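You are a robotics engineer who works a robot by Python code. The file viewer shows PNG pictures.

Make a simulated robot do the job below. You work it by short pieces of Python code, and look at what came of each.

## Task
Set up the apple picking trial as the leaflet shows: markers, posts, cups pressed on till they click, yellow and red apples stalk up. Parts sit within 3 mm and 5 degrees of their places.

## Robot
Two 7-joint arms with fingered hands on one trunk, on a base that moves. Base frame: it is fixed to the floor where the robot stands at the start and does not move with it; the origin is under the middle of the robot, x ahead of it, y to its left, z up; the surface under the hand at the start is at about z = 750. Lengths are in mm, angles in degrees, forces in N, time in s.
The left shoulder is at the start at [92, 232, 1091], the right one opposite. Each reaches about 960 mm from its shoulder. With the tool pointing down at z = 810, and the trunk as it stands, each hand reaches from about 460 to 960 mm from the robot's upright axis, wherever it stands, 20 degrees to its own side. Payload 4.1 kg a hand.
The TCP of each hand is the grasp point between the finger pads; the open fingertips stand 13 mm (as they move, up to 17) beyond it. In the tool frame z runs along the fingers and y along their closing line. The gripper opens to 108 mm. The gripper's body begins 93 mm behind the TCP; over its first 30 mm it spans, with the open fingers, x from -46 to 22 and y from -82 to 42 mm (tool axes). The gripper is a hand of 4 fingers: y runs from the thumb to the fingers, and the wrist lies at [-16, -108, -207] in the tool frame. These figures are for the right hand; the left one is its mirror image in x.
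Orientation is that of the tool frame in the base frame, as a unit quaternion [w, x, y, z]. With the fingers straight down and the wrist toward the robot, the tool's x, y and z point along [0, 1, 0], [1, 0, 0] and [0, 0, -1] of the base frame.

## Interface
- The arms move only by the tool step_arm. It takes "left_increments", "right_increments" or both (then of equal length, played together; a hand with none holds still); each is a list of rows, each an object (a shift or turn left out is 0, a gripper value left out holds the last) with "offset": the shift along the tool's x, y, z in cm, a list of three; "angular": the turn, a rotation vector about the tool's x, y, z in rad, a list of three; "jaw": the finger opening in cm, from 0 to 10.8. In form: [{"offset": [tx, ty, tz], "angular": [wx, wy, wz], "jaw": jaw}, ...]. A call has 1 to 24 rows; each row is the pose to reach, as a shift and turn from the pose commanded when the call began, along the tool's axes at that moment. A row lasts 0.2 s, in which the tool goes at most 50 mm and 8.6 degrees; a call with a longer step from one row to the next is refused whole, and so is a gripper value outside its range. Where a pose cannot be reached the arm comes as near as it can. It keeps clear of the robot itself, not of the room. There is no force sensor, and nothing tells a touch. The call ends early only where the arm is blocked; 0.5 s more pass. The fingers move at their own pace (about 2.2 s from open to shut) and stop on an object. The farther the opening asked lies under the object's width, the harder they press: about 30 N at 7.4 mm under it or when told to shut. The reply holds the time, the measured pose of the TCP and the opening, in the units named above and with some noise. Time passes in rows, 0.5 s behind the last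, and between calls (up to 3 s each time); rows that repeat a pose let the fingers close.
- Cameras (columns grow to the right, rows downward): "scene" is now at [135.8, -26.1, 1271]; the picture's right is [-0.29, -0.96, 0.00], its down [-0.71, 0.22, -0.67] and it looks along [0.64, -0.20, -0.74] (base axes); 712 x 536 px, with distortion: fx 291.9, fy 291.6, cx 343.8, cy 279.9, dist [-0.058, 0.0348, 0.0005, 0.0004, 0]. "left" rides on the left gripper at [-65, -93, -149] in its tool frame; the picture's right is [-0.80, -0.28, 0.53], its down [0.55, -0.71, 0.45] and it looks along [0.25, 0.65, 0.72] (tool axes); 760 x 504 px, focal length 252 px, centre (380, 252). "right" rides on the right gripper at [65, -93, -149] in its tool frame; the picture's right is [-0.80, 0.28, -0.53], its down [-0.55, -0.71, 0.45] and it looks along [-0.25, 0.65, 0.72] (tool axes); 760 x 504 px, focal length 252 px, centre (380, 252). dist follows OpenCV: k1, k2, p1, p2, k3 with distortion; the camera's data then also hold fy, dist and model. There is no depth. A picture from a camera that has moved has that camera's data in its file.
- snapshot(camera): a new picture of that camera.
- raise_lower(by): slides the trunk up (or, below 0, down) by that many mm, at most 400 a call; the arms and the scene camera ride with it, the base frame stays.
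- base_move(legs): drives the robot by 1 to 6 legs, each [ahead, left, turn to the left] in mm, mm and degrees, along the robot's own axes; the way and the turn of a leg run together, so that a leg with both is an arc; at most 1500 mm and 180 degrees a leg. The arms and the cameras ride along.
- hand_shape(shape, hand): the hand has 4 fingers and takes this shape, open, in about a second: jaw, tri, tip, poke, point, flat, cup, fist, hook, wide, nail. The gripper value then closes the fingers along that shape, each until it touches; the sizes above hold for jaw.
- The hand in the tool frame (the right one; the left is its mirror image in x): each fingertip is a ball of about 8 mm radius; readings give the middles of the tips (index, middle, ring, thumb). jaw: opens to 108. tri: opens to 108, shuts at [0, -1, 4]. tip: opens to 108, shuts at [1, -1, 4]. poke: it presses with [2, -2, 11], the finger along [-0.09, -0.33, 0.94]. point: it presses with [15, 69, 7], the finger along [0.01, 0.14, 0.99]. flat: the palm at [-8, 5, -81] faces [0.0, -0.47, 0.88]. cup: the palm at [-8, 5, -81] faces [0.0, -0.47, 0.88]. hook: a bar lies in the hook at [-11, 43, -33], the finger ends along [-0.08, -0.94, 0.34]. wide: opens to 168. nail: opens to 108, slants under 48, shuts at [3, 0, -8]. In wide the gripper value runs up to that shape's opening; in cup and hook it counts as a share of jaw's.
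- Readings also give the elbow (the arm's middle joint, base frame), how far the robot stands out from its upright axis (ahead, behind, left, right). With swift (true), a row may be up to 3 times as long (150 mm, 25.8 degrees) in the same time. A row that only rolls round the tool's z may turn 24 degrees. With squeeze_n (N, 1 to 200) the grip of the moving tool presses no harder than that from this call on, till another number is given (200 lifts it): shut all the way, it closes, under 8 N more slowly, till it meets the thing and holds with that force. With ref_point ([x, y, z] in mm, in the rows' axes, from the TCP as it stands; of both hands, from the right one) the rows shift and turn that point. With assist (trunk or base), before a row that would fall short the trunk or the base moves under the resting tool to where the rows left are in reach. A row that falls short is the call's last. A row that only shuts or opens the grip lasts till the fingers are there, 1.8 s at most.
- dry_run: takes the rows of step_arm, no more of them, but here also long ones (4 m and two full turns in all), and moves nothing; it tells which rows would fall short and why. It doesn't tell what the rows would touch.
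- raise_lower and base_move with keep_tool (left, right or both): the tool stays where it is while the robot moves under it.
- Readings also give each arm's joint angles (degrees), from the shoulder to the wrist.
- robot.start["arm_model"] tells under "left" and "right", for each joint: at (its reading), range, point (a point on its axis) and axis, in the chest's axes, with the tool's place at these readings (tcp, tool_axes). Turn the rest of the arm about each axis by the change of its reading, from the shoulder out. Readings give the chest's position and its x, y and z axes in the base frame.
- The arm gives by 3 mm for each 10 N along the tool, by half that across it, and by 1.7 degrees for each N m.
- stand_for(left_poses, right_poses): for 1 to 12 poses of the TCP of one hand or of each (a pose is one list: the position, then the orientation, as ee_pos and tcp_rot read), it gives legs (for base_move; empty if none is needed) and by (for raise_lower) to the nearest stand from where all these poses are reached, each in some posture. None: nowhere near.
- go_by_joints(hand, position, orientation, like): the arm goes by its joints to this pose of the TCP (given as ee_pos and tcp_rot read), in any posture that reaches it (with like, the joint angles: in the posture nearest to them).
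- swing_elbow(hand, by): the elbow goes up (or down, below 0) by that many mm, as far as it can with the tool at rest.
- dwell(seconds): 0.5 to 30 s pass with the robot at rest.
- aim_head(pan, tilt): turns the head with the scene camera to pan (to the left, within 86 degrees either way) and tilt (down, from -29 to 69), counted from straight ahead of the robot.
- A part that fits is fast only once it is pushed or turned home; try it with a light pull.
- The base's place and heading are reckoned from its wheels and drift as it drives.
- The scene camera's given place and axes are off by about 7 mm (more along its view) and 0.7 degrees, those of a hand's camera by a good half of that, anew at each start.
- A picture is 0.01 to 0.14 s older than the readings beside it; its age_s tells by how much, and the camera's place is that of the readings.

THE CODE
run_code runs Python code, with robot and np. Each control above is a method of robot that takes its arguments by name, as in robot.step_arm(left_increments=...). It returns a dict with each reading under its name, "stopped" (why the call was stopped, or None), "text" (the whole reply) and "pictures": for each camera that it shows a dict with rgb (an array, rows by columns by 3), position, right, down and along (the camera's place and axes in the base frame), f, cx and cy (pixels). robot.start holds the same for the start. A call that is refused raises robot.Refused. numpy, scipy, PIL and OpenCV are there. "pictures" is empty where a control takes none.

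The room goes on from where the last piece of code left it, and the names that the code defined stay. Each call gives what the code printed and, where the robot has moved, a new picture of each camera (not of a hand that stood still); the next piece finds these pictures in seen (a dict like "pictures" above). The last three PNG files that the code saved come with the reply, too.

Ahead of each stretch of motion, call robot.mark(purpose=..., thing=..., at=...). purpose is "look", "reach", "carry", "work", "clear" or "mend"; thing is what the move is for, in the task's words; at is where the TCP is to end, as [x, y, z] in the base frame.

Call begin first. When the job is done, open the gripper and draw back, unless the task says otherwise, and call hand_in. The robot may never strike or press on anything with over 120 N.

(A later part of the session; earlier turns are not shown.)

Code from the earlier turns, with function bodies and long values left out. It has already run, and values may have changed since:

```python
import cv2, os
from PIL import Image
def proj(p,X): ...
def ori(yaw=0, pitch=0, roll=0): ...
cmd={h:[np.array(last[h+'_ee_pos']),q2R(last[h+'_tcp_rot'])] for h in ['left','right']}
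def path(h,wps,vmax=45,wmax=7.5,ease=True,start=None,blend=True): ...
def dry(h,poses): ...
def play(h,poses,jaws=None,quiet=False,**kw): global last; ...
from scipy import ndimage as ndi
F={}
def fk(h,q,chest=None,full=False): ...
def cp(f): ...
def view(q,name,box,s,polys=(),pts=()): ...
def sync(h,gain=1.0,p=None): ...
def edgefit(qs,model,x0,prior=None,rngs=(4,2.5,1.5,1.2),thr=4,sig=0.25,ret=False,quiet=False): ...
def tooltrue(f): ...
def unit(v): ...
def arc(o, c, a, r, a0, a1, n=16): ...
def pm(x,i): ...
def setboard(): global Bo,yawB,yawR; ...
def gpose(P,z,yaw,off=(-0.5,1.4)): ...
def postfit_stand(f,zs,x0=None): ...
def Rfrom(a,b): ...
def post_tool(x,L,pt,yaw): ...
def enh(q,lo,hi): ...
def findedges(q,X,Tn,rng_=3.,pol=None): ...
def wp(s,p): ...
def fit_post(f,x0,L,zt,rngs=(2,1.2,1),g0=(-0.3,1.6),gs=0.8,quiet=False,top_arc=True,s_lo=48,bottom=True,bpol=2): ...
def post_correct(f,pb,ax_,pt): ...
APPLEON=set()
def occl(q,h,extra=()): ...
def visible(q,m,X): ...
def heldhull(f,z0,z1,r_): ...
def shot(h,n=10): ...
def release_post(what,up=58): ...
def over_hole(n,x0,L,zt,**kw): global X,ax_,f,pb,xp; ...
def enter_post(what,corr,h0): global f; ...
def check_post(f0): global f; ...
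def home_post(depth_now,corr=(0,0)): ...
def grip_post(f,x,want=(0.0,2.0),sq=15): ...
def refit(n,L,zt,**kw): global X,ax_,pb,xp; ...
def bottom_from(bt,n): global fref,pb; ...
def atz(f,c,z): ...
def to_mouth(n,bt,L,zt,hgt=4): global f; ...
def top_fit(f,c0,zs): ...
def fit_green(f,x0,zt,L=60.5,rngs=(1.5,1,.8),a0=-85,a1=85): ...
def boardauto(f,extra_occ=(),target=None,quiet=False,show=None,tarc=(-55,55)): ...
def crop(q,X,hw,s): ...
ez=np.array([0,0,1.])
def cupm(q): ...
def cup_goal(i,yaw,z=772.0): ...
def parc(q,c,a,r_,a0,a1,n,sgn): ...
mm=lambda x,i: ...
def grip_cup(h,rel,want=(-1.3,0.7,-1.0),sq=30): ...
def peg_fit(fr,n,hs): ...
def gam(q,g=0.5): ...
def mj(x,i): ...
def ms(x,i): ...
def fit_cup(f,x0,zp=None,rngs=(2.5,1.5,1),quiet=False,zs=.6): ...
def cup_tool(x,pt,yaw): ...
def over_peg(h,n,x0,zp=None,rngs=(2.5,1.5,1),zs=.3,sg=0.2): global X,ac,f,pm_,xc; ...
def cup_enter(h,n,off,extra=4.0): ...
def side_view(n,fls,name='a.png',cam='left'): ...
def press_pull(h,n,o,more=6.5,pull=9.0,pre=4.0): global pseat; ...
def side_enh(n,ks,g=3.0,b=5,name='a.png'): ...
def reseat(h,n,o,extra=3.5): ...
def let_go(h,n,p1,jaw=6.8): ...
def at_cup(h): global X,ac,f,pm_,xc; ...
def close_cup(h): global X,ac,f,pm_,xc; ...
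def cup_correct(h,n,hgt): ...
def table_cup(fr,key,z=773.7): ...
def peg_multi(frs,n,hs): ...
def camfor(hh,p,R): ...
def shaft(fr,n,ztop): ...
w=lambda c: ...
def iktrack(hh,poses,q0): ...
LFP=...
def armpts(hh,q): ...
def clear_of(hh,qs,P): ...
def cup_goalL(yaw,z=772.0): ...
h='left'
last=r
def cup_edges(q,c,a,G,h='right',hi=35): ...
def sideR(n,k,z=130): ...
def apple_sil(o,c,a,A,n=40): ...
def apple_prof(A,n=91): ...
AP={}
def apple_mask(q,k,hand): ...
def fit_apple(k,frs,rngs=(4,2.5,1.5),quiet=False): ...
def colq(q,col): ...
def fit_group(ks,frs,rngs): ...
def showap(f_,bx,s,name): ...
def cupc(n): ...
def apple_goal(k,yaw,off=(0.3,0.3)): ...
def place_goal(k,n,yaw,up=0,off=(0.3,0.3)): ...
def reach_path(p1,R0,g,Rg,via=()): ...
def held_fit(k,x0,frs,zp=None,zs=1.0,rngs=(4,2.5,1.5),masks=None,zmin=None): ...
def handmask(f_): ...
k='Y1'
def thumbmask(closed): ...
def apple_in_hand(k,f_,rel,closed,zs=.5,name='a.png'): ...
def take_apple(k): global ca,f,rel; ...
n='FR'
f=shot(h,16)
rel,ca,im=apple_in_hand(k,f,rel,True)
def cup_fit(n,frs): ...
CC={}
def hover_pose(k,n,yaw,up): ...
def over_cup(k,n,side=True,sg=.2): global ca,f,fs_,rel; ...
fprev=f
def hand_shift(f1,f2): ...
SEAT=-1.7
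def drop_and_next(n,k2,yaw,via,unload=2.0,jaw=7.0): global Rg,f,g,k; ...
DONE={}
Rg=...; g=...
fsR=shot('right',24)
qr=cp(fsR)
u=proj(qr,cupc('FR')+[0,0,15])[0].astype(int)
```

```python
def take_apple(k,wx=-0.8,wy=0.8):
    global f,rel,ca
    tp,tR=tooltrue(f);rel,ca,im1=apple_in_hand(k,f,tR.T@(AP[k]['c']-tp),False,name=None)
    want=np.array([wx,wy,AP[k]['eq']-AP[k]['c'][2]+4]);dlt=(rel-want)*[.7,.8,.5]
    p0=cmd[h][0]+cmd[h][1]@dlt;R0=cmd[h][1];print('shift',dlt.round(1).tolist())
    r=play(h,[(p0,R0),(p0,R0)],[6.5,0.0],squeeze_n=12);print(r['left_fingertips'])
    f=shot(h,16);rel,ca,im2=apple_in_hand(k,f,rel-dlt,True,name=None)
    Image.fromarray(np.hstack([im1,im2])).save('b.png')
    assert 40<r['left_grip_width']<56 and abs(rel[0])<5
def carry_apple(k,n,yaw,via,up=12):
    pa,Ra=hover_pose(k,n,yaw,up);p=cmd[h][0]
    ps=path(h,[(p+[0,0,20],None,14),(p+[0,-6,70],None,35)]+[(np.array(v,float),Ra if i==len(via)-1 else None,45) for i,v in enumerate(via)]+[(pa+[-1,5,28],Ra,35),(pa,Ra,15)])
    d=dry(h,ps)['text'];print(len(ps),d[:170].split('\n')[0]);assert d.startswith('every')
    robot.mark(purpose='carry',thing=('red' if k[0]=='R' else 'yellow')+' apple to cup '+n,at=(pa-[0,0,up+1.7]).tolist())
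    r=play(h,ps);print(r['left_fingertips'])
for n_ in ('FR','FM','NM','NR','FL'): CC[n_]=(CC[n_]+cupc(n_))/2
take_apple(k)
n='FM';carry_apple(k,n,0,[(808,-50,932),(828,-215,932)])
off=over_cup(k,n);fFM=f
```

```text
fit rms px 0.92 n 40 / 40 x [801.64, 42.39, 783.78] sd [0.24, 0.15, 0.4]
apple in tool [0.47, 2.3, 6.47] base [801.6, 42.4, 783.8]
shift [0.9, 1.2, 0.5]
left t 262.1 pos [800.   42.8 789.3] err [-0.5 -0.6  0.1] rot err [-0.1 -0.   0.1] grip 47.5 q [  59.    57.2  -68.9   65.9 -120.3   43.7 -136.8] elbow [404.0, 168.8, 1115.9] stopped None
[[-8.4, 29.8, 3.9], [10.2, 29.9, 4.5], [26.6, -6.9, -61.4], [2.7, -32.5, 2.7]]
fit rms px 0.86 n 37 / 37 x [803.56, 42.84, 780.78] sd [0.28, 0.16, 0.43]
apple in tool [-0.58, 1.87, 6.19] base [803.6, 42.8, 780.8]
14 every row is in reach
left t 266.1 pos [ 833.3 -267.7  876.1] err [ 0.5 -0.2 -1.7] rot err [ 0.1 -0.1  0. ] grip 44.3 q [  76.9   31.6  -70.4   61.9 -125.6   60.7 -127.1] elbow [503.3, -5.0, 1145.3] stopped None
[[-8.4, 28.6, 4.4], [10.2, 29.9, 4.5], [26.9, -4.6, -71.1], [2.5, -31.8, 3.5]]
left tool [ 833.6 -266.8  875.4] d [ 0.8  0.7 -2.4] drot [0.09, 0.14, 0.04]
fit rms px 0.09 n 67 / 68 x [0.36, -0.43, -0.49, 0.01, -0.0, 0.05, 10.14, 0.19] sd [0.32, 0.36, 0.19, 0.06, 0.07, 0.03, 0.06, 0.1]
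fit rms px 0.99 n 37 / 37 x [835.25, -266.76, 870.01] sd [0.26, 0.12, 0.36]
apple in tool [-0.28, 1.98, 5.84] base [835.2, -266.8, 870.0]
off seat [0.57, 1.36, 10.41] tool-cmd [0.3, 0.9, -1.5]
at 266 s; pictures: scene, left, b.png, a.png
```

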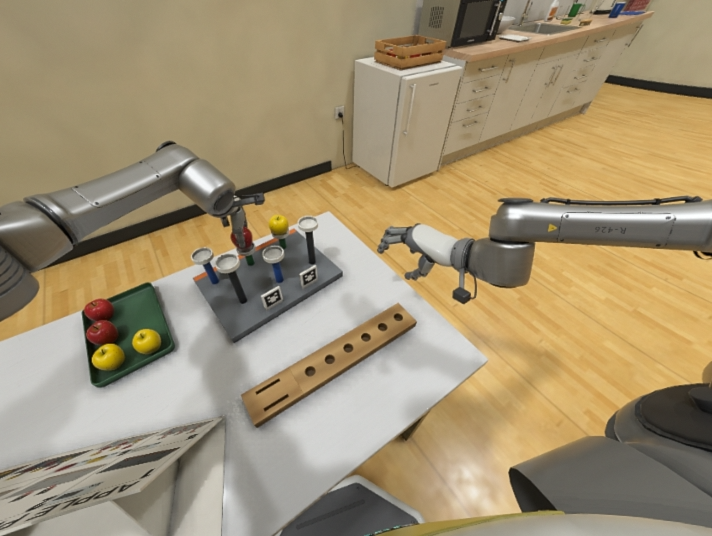

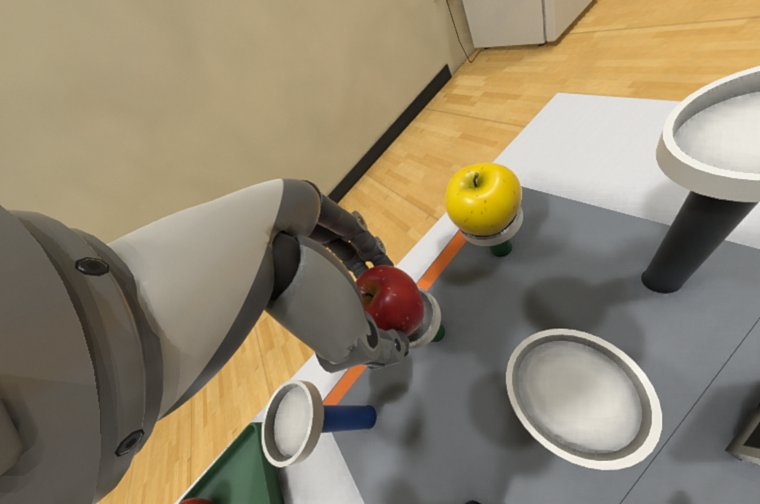

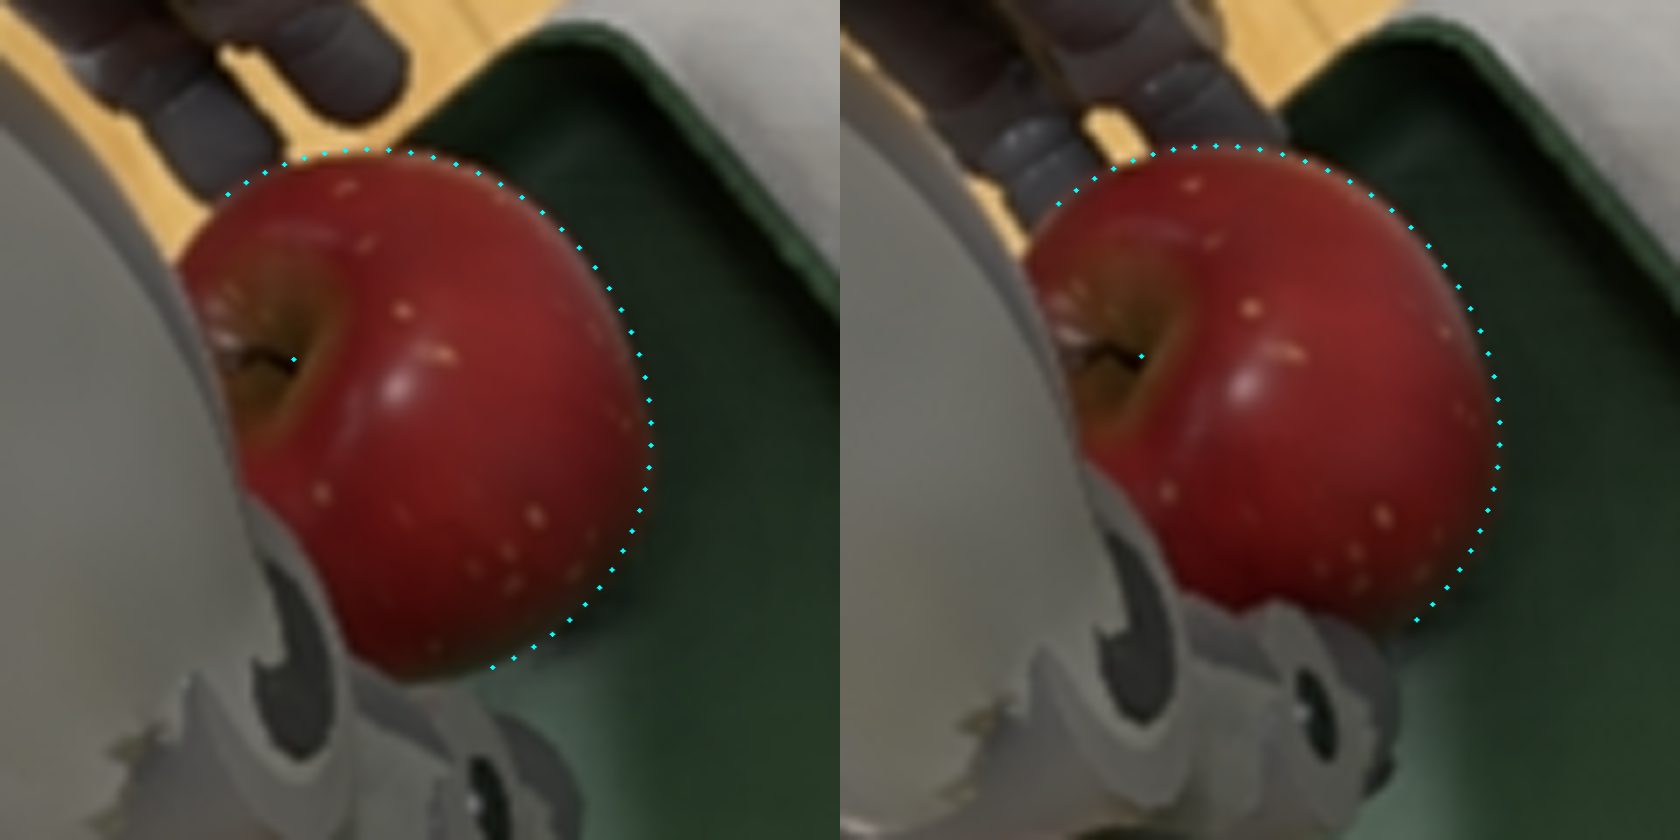

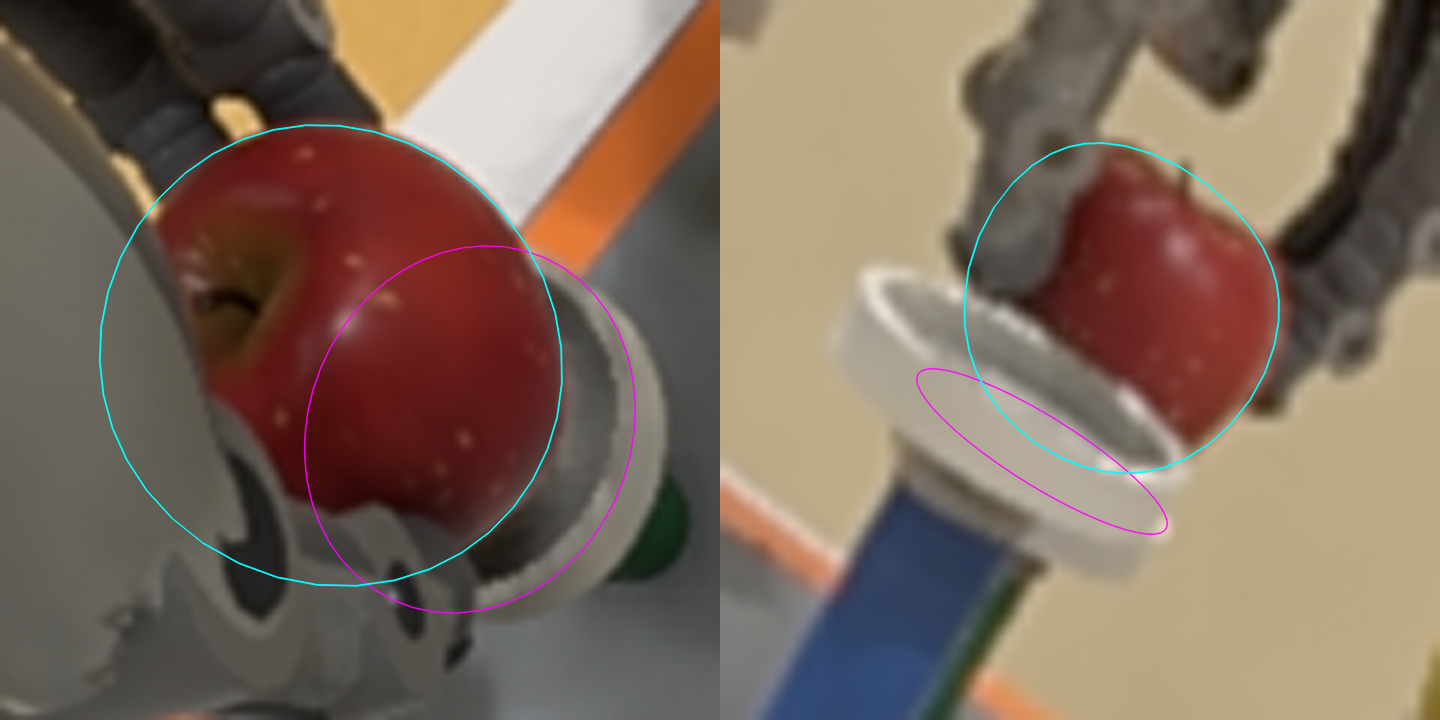

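```python
def placed_fit(n,frs,masks=None,name='b.png',s=8):
    A=DONE[n]['A'];x0=np.r_[cupc(n)[:2],cupc(n)[2]-9.5+DONE[n]['c'][2]-DONE[n]['bot']+SEAT];qs=[colq(cp(f_),0) for f_ in frs];oks=[]
    for i,q in enumerate(qs):
        X=apple_sil(q['position'],x0,ez,A,72)[0];m=masks[i] if masks else np.zeros(q['rgb'].shape[:2],np.uint8);ok=visible(q,m,X)
        if q['position'][2]-x0[2]<0.6*np.linalg.norm(q['position']-x0): ok&=X[:,2]>cupc(n)[2]+3
        oks.append(ok)
    def m(x,i):
        X,T,pl=apple_sil(qs[i]['position'],x[:3],ez,A,72);return X[oks[i]],T[oks[i]],pl[oks[i]]
    x=edgefit(qs,m,x0,rngs=(3,2,1.5),prior=lambda x:(x[2]-x0[2])/.6,sig=.5,quiet=True);print(n,'apple off cup axis',(x-x0).round(2).tolist())
    ims=[]
    for i,f_ in enumerate(frs):
        q=cp(f_);u=proj(q,x)[0].astype(int);w=int(np.abs(proj(q,apple_sil(q['position'],x,ez,A)[0])-u).max()*1.35)
        u=np.clip(u,w,[q['rgb'].shape[1]-w,q['rgb'].shape[0]-w])
        im=view(q,None,(u[0]-w,u[1]-w,u[0]+w,u[1]+w),700/(2*w),[arc(q['position'],cupc(n),ez,25.8,-100,100)[0],(np.array([x+[0,0,15],x+[0,0,34]]),(0,255,0))],pts=m(x,i)[0][::2]);ims.append(cv2.resize(im,(700,700)))
    if name: Image.fromarray(np.hstack(ims)).save(name)
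    return x-x0
placed_fit('FR',[fFM])
```

```text
FR apple off cup axis [-0.18, -0.35, -1.23]
at 266 s; pictures: b.png
```

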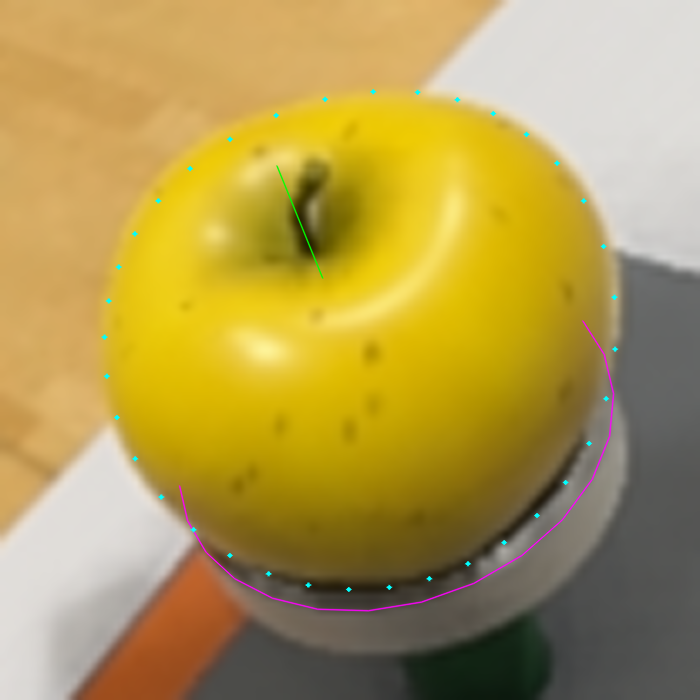

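```python
def set_down(k,n,off,over=1.5,gain=.8):
    p=cmd[h][0]-np.r_[off[:2]*gain,0];fp=f
    play(h,path(h,[(p-[0,0,5],None,5),(p-[0,0,off[2]-SEAT+over],None,4)],ease=False))
    o=over_cup(k,n,sg=0)
    try: hand_shift(fp,f)
    except Exception as e: print('no track')
    return o
off=set_down(k,n,off)
```

```text
left t 267.4 pos [ 832.7 -268.1  863.8] err [0.2 0.4 0.1] rot err [ 0.1 -0.1 -0. ] grip 44.6 q [  76.2   31.2  -70.9   61.5 -126.2   59.8 -126.6] elbow [504.8, -5.5, 1139.8] stopped None
fit rms px 0.08 n 69 / 70 x [0.19, -0.77, -0.06, -0.03, -0.04, -0.0, 10.15, 0.15] sd [0.29, 0.32, 0.18, 0.06, 0.07, 0.03, 0.06, 0.1]
fit rms px 0.79 n 36 / 37 x [832.8, -267.98, 859.42] sd [0.25, 0.12, 0.36]
apple in tool [-1.0, 0.86, 5.3] base [832.8, -268.0, 859.4]
off seat [-1.88, 0.13, -0.18] tool-cmd [-0.6, 1.5, 1.0]
skin moved px [-0.10999999940395355, -0.09000000357627869] 0.99
at 267 s; pictures: scene, left, a.png
```

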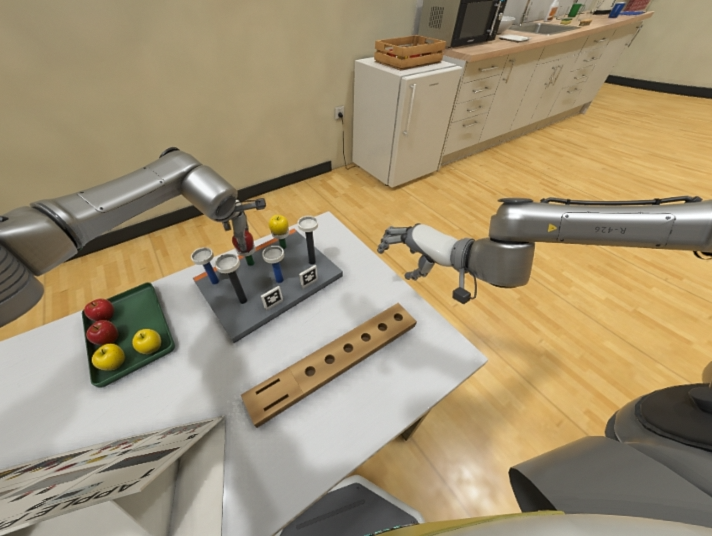

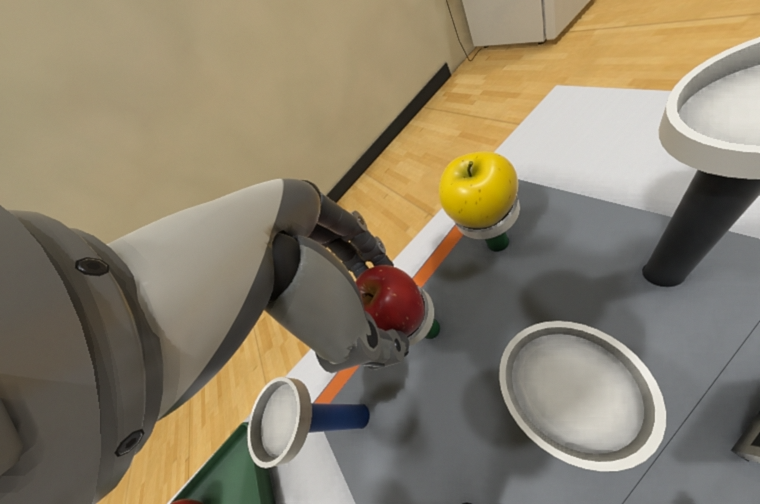

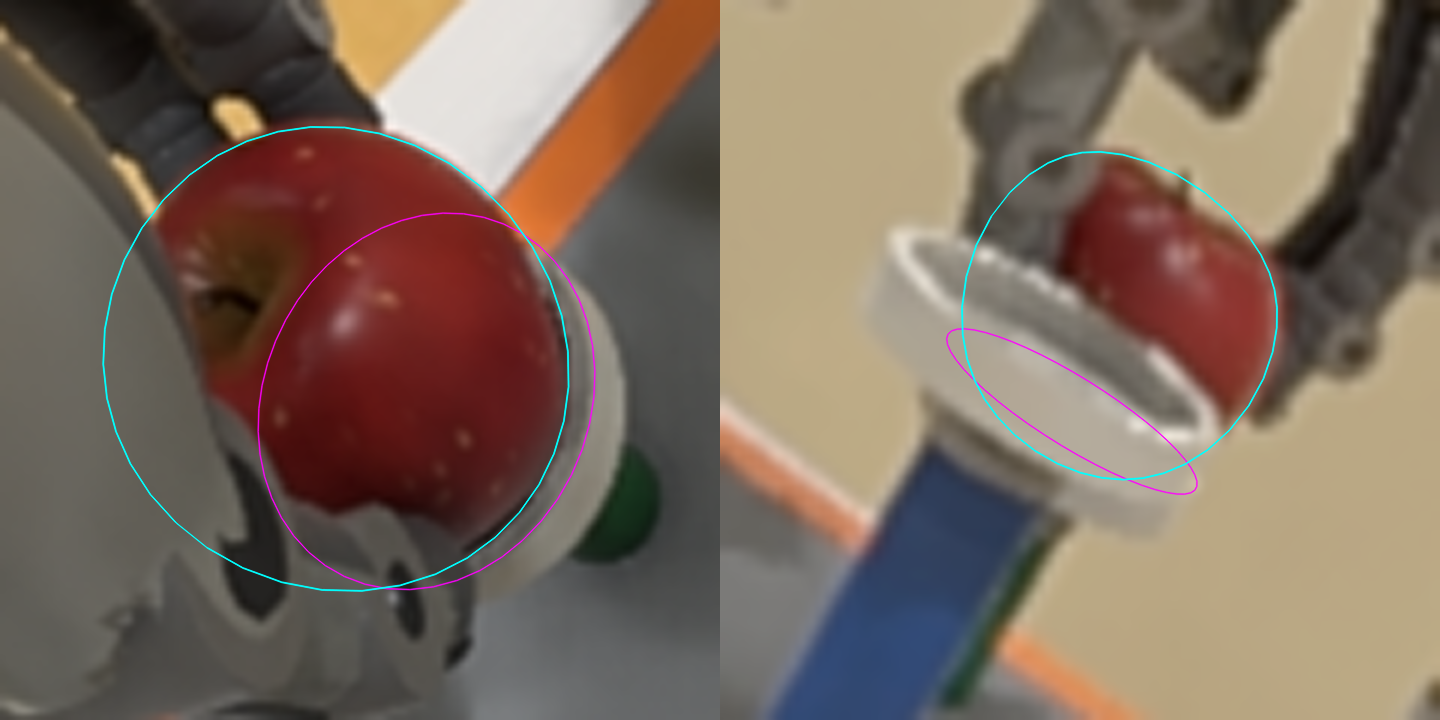

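```python
drop_and_next('FM','R3',-9,[(np.array([800,-150,918.]),ori(-3),45)])
```

```text
16 every row is in reach leaflet 64
left t 273.3 pos [693.8  90.2 788.3] err [ 0.8 -0.6 -1.3] rot err [-0.3  0.  -0.1] grip 71.0 q [  48.5   73.9  -68.6   81.9 -103.1   30.4 -163.9] elbow [313.2, 245.7, 1145.3] stopped None
leaflet 60 [[-10.3, 42.4, 5.3], [9.2, 42.8, 4.2], [27.6, -8.4, -60.1], [4.4, -42.6, 2.9]]
left tool [692.6  88.4 788.6] d [-0.4 -2.3 -1. ] drot [-0.43, 0.01, -0.12]
at 273 s; pictures: scene, left, a.png
```

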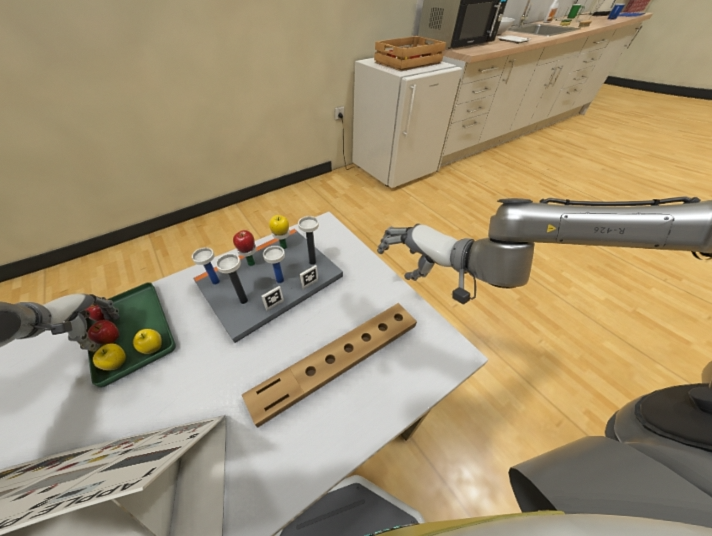

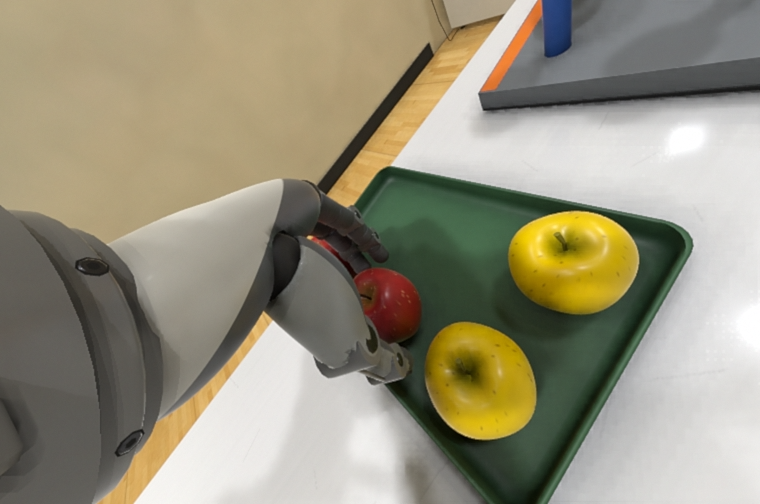

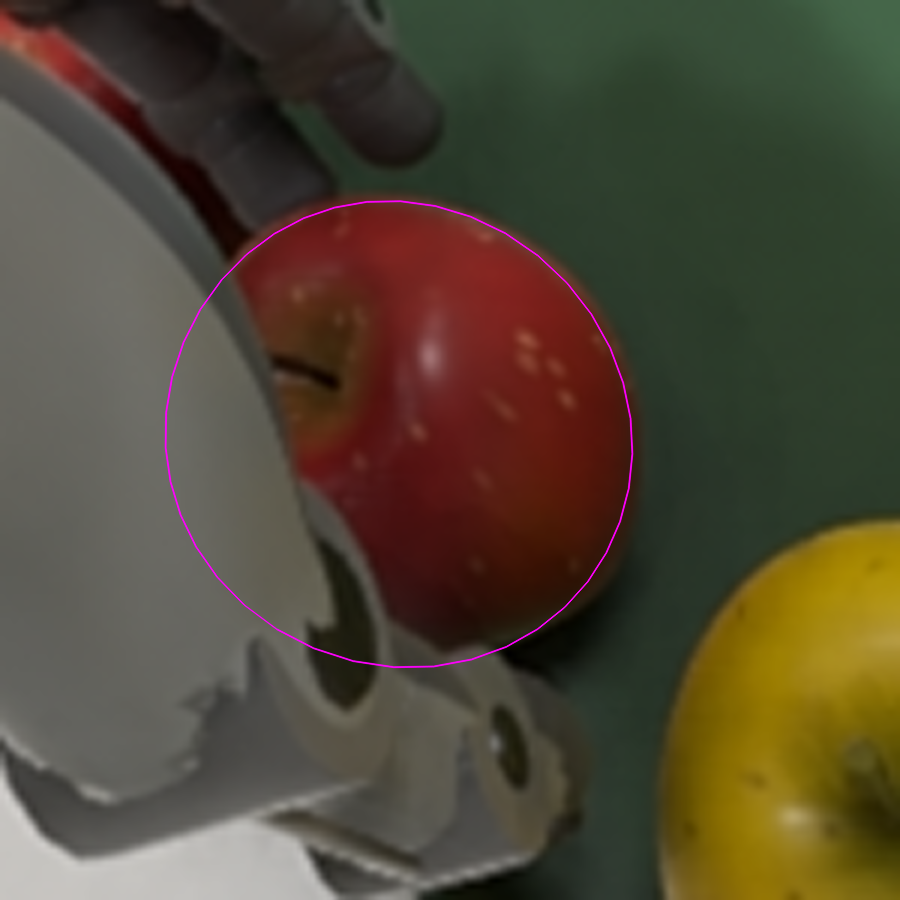

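```python
SEAT=-1.2
take_apple(k)
n='FL';carry_apple(k,n,0,[(755,-70,940)])
off=over_cup(k,n);fFL=f
placed_fit('FM',[fFL],name='c.png')
```

```text
fit rms px 0.54 n 37 / 38 x [692.59, 89.99, 784.81] sd [0.28, 0.1, 0.42]
apple in tool [1.57, -0.26, 3.79] base [692.6, 90.0, 784.8]
shift [1.7, -0.9, -0.8]
left t 275.0 pos [692.8  91.3 789. ] err [ 0.5 -0.5 -1.1] rot err [-0.2  0.  -0. ] grip 47.5 q [  48.4   74.1  -68.6   81.9 -102.6   30.3 -164.5] elbow [308.9, 247.6, 1139.8] stopped None
[[-8.9, 30.2, 4.3], [10.5, 29.9, 3.7], [27.1, -6.5, -62.2], [2.8, -32.9, 2.8]]
fit rms px 0.4 n 32 / 36 x [692.36, 90.91, 785.23] sd [0.33, 0.1, 0.44]
apple in tool [-0.83, 0.04, 4.26] base [692.4, 90.9, 785.2]
13 every row is in reach
left t 278.2 pos [ 791.6 -167.   916.7] err [-0.2 -1.   0.8] rot err [0.1 0.1 0.2] grip 45.2 q [  75.    48.9  -69.2   80.  -121.6   63.  -127.1] elbow [467.0, 99.5, 1172.5] stopped None
[[-10.1, 29.0, 3.2], [9.0, 29.4, 4.3], [26.6, -4.7, -71.4], [2.8, -32.9, 2.8]]
left tool [ 791.7 -165.6  915.7] d [-0.1  0.4 -0.2] drot [0.1, -0.02, 0.07]
fit rms px 0.13 n 75 / 76 x [0.4, 0.3, 0.09, -0.03, -0.1, 0.07, 10.2, 0.2] sd [0.36, 0.34, 0.27, 0.06, 0.07, 0.03, 0.06, 0.1]
fit rms px 0.74 n 35 / 37 x [790.28, -166.98, 911.72] sd [0.25, 0.12, 0.35]
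apple in tool [-1.06, -0.81, 3.83] base [790.3, -167.0, 911.7]
off seat [-1.57, -0.13, 12.04] tool-cmd [-0.7, 0.0, -0.4]
FM apple off cup axis [-1.03, -0.11, -0.03]
at 278 s; pictures: scene, left, b.png, a.png, c.png
```

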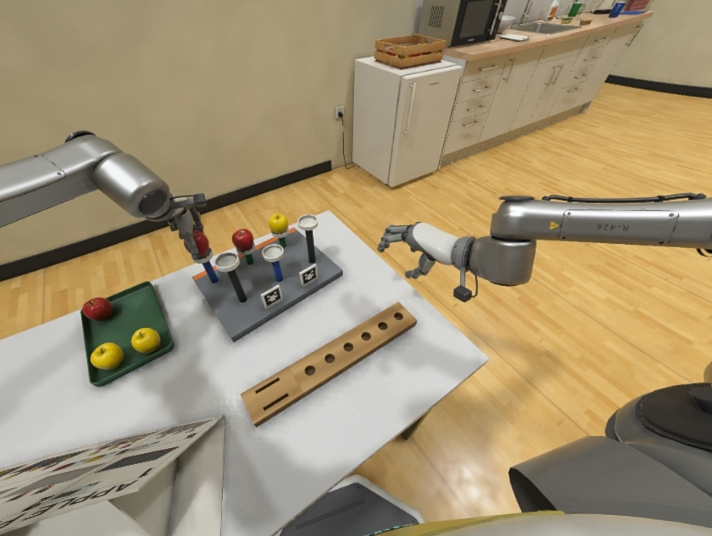

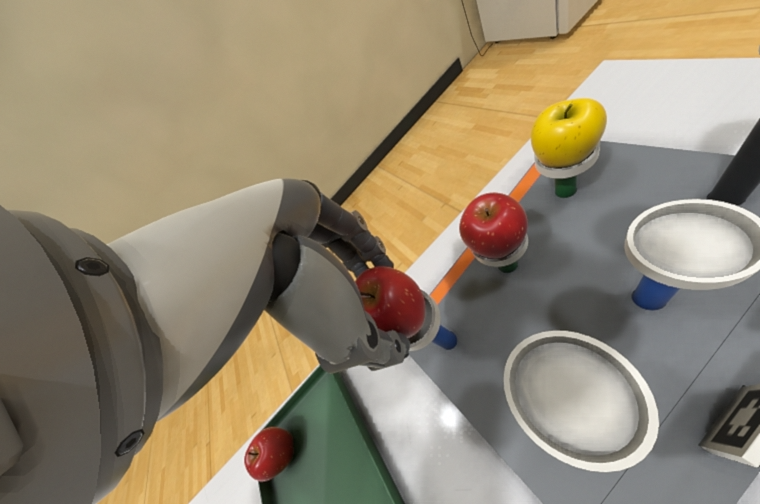

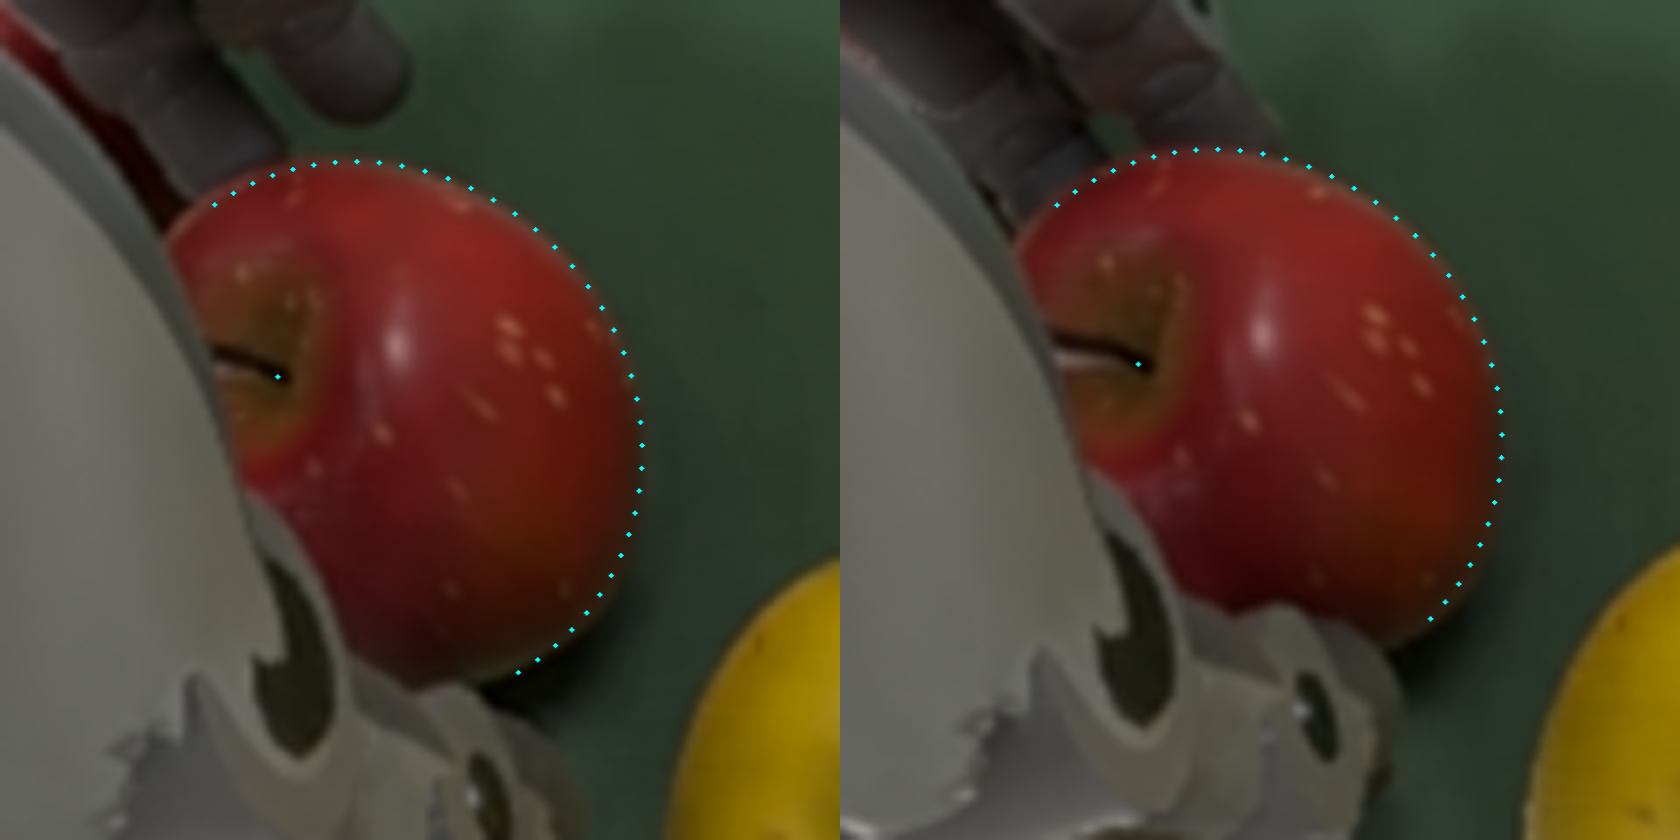

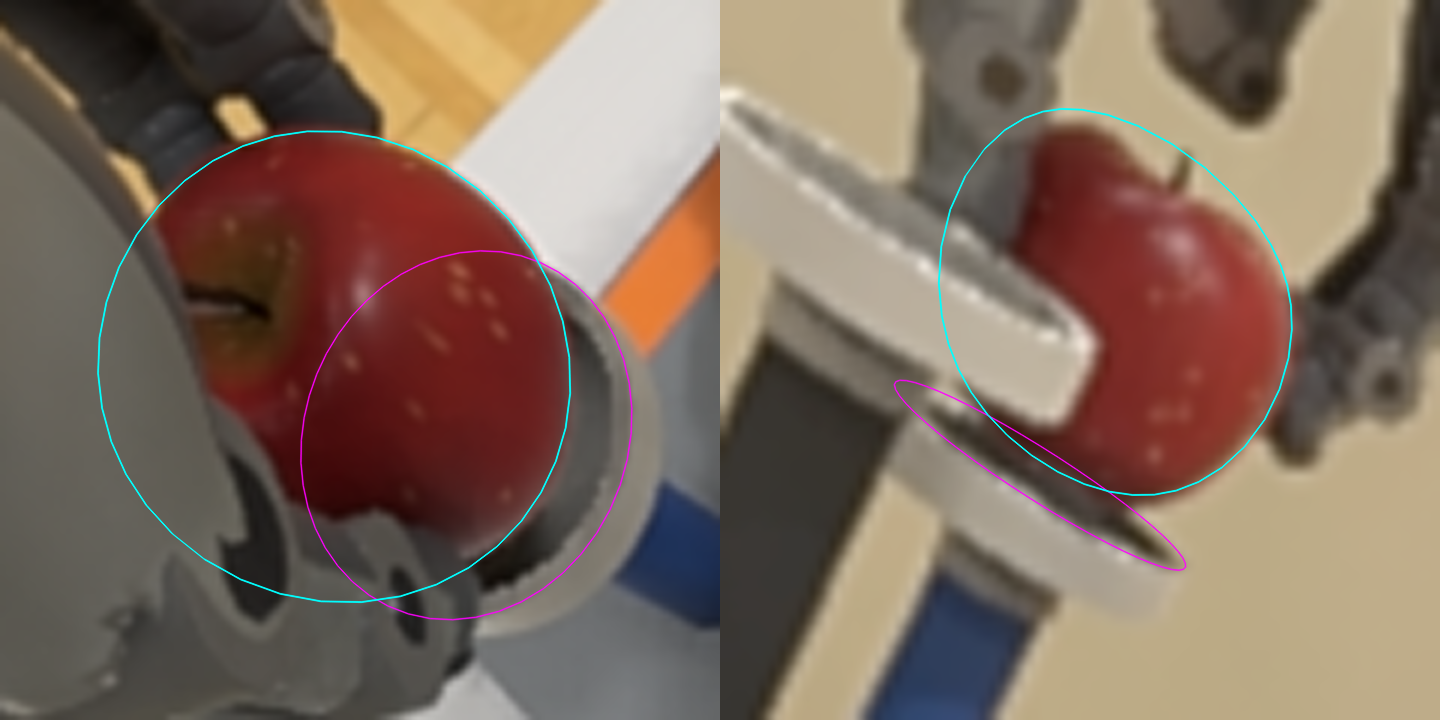

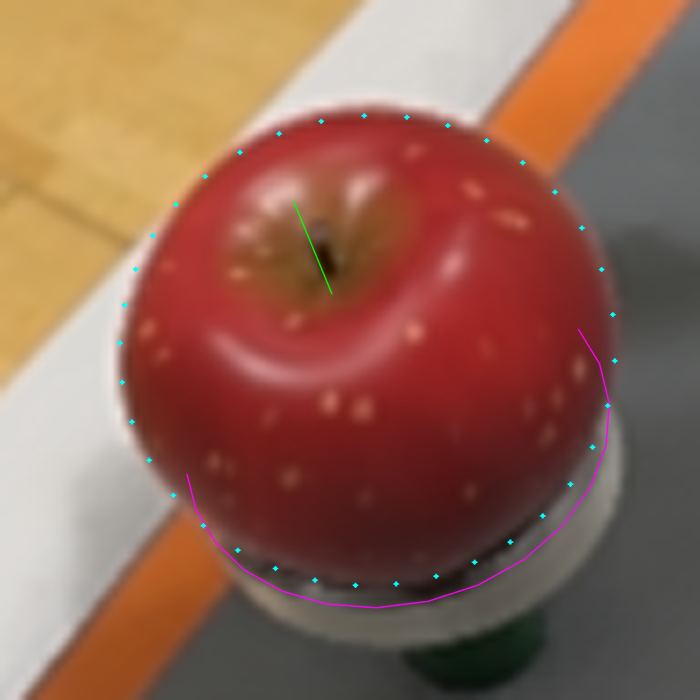

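```python
rel=rel+[0.7,1.1,1.5];off=set_down(k,n,np.array([-0.6,0.5,10.7]))
```

```text
left t 279.5 pos [ 793.  -168.   906.2] err [ 0.7 -1.7  3.7] rot err [-0.  -0.2 -0. ] grip 45.2 q [  74.4   48.2  -69.6   79.2 -122.5   62.  -126.8] elbow [466.0, 98.3, 1166.9] stopped None
fit rms px 0.11 n 73 / 75 x [0.13, -0.62, 0.32, -0.04, -0.1, -0.03, 10.2, 0.18] sd [0.35, 0.32, 0.25, 0.05, 0.07, 0.03, 0.06, 0.1]
fit rms px 1.08 n 36 / 36 x [791.02, -168.6, 900.93] sd [0.25, 0.12, 0.36]
apple in tool [-1.29, -1.32, 3.9] base [791.0, -168.6, 900.9]
off seat [-0.83, -1.76, 1.25] tool-cmd [0.1, -1.0, 2.3]
skin moved px [-0.5099999904632568, -0.029999999329447746] 0.97
at 280 s; pictures: scene, left, a.png
```

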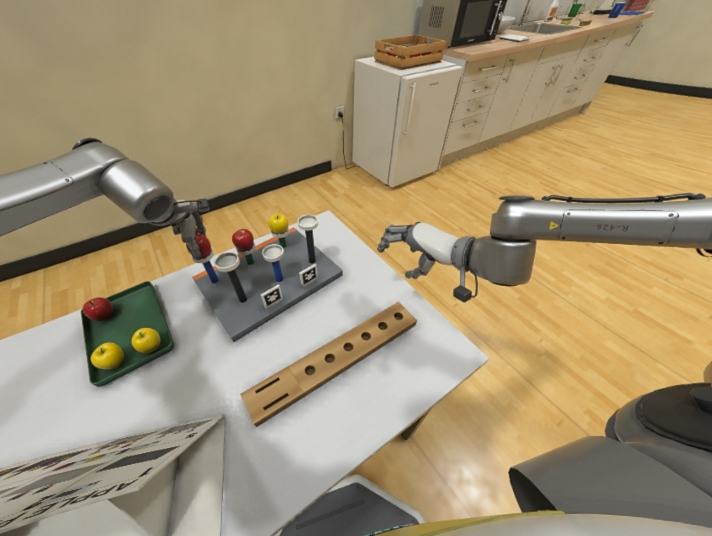

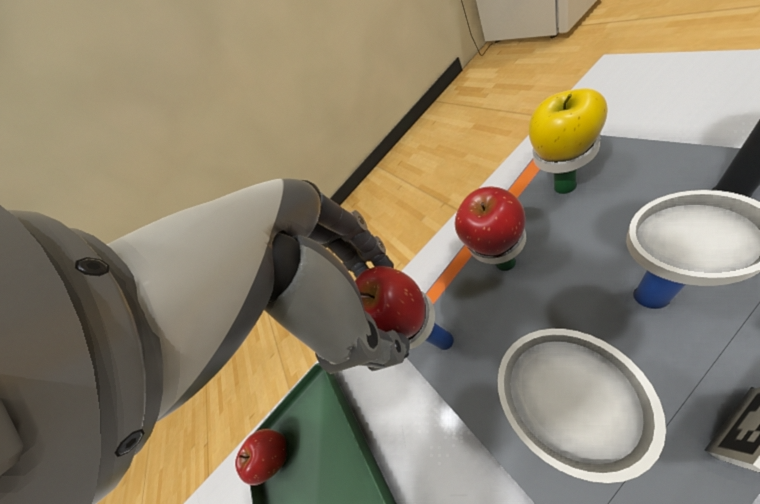

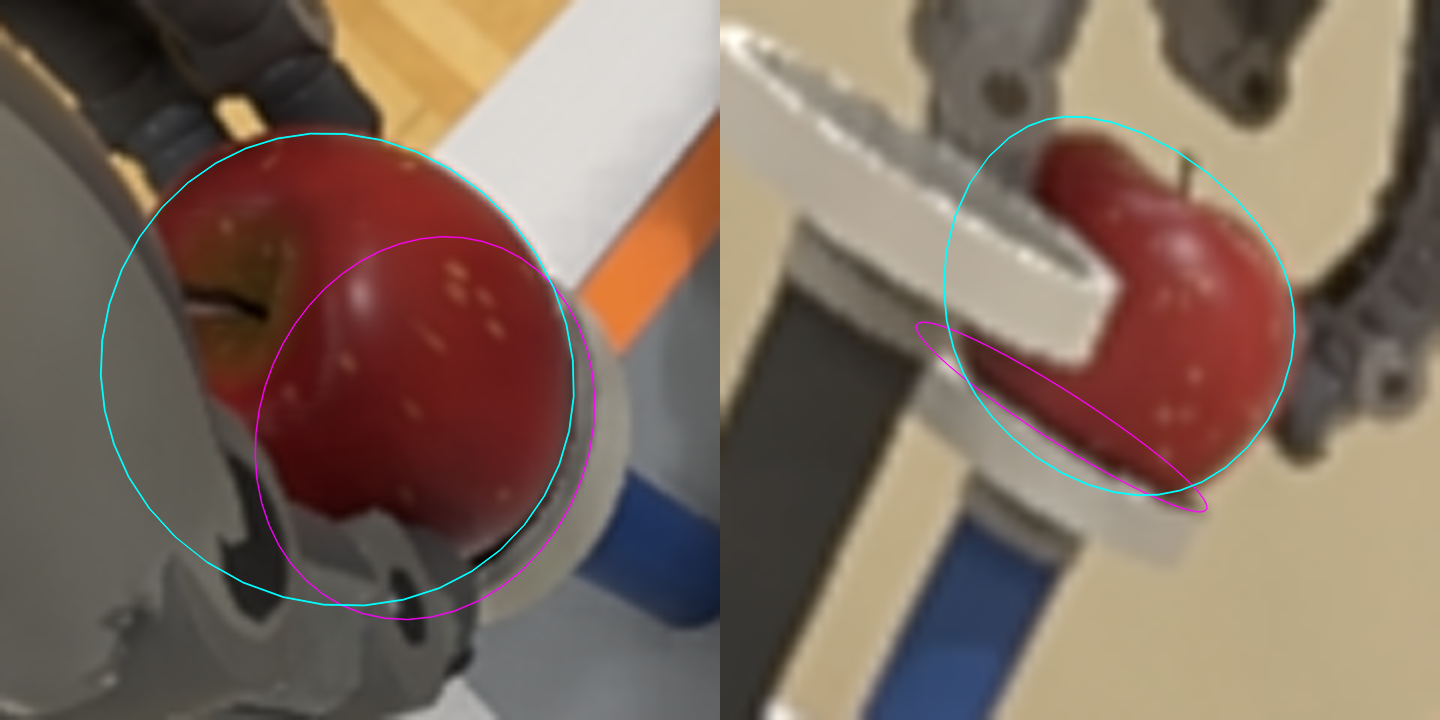

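```python
drop_and_next('FL','R2',12,[(np.array([787,-85,950.]),ori(4),45)])
```

```text
14 every row is in reach leaflet 61
left t 285.6 pos [768.4 113.8 789.1] err [ 0.1 -0.1 -0.5] rot err [-0.1 -0.3  0.1] grip 68.9 q [  56.    65.7  -69.4   69.5 -116.    40.4 -139.2] elbow [365.9, 211.3, 1125.7] stopped None
leaflet 62 [[-10.7, 41.5, 3.9], [9.2, 43.2, 5.4], [26.8, -8.8, -59.8], [5.1, -43.3, 3.2]]
left tool [767.2 114.1 789.9] d [-1.1  0.1  0.3] drot [-0.11, 0.0, 0.27]
at 286 s; pictures: scene, left, a.png
```

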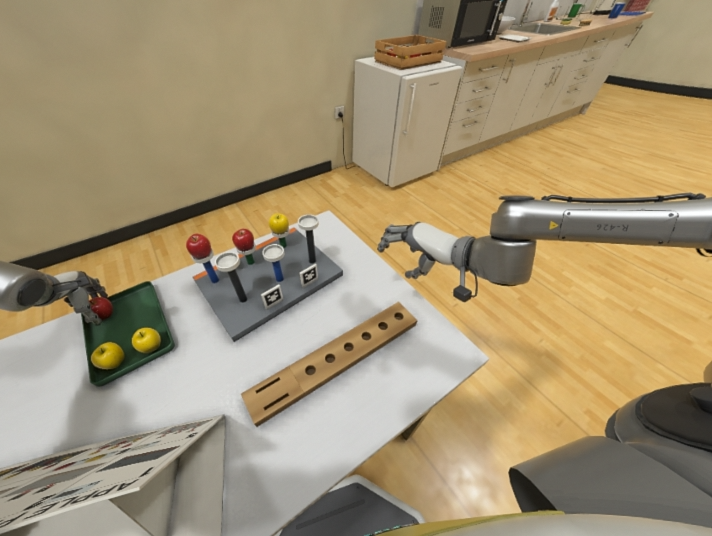

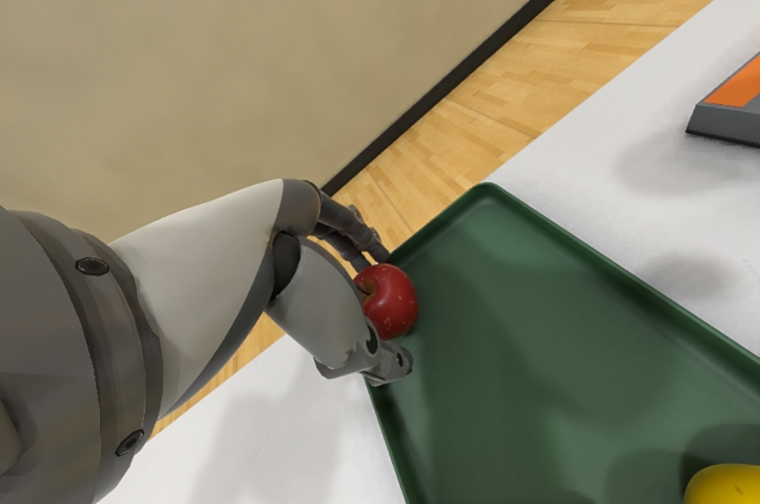

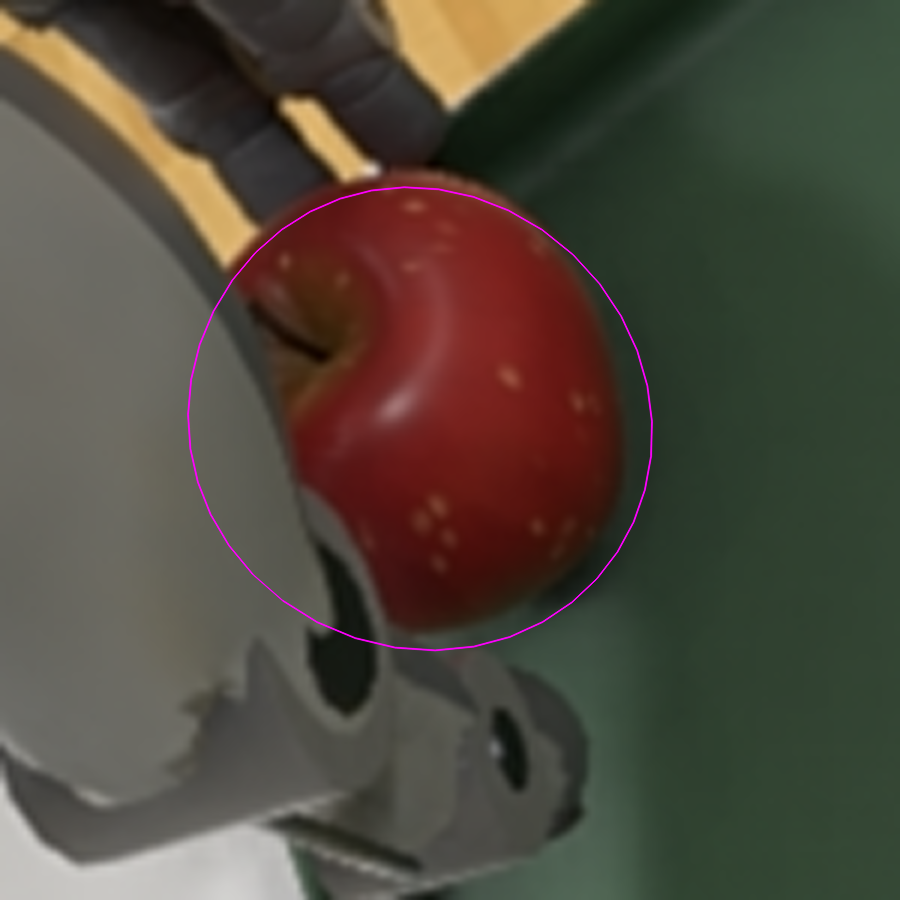

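```python
def apple_in_hand(k,f_,rel,closed,zs=.25,name='a.png'):
    tp,tR=tooltrue(f_);x0=tp+tR@np.array(rel,float)
    x,Xs=held_fit(k,x0,[f_],zp=x0[2],zs=min(zs,.25),masks=[thumbmask(closed)],rngs=(5,3,2))
    rel=tR.T@(x-tp);print('apple in tool',rel.round(2).tolist(),'base',x.round(1).tolist())
    return rel,x,view(cp(f_),name,(330,245,450,365),7,pts=list(Xs[0])+[x+[0,0,803-AP[k]['c'][2]]])
take_apple(k,wy=1.2)
n='NR';carry_apple(k,n,0,[(762,-60,985),(780,-385,987)])
off=over_cup(k,n);fNR=f
```

```text
fit rms px 1.21 n 42 / 42 x [771.71, 116.94, 784.24] sd [0.15, 0.13, 0.23]
apple in tool [1.82, 5.05, 5.7] base [771.7, 116.9, 784.2]
shift [1.8, 3.1, 0.2]
left t 287.5 pos [770.6 116.5 789.8] err [0.  0.1 0.3] rot err [-0.  -0.3  0.1] grip 47.5 q [  56.    65.4  -69.3   68.4 -115.3   40.1 -140.3] elbow [365.9, 208.7, 1126.2] stopped None
[[-9.3, 30.7, 3.6], [8.7, 30.8, 4.1], [27.0, -7.6, -64.8], [2.1, -31.9, 3.1]]
fit rms px 1.31 n 36 / 36 x [772.26, 115.7, 783.62] sd [0.18, 0.13, 0.24]
apple in tool [-0.43, 2.76, 5.69] base [772.3, 115.7, 783.6]
20 every row is in reach
left t 292.7 pos [ 786.  -440.1  957.4] err [ 1.4 -1.   0.1] rot err [ 0.2 -0.1  0. ] grip 45.7 q [  89.2   15.9  -69.9   57.3 -125.    72.9 -117.7] elbow [514.7, -129.6, 1193.3] stopped None
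[[-9.3, 30.7, 3.6], [8.7, 30.8, 4.1], [27.4, -5.5, -70.6], [2.1, -31.9, 3.1]]
left tool [ 784.1 -440.9  956.8] d [-0.5 -1.7 -0.5] drot [0.26, 0.06, -0.15]
fit rms px 0.13 n 87 / 93 x [-1.55, -1.19, 0.99, -0.02, 0.02, -0.02, 10.03, 0.1] sd [0.46, 0.35, 0.42, 0.06, 0.07, 0.03, 0.07, 0.11]
fit rms px 1.37 n 37 / 37 x [787.22, -439.42, 950.18] sd [0.19, 0.11, 0.24]
apple in tool [0.13, 1.54, 5.68] base [787.2, -439.4, 950.2]
off seat [-0.17, 0.13, 10.53] tool-cmd [1.2, -0.1, -1.4]
at 293 s; pictures: scene, left, b.png, a.png
```

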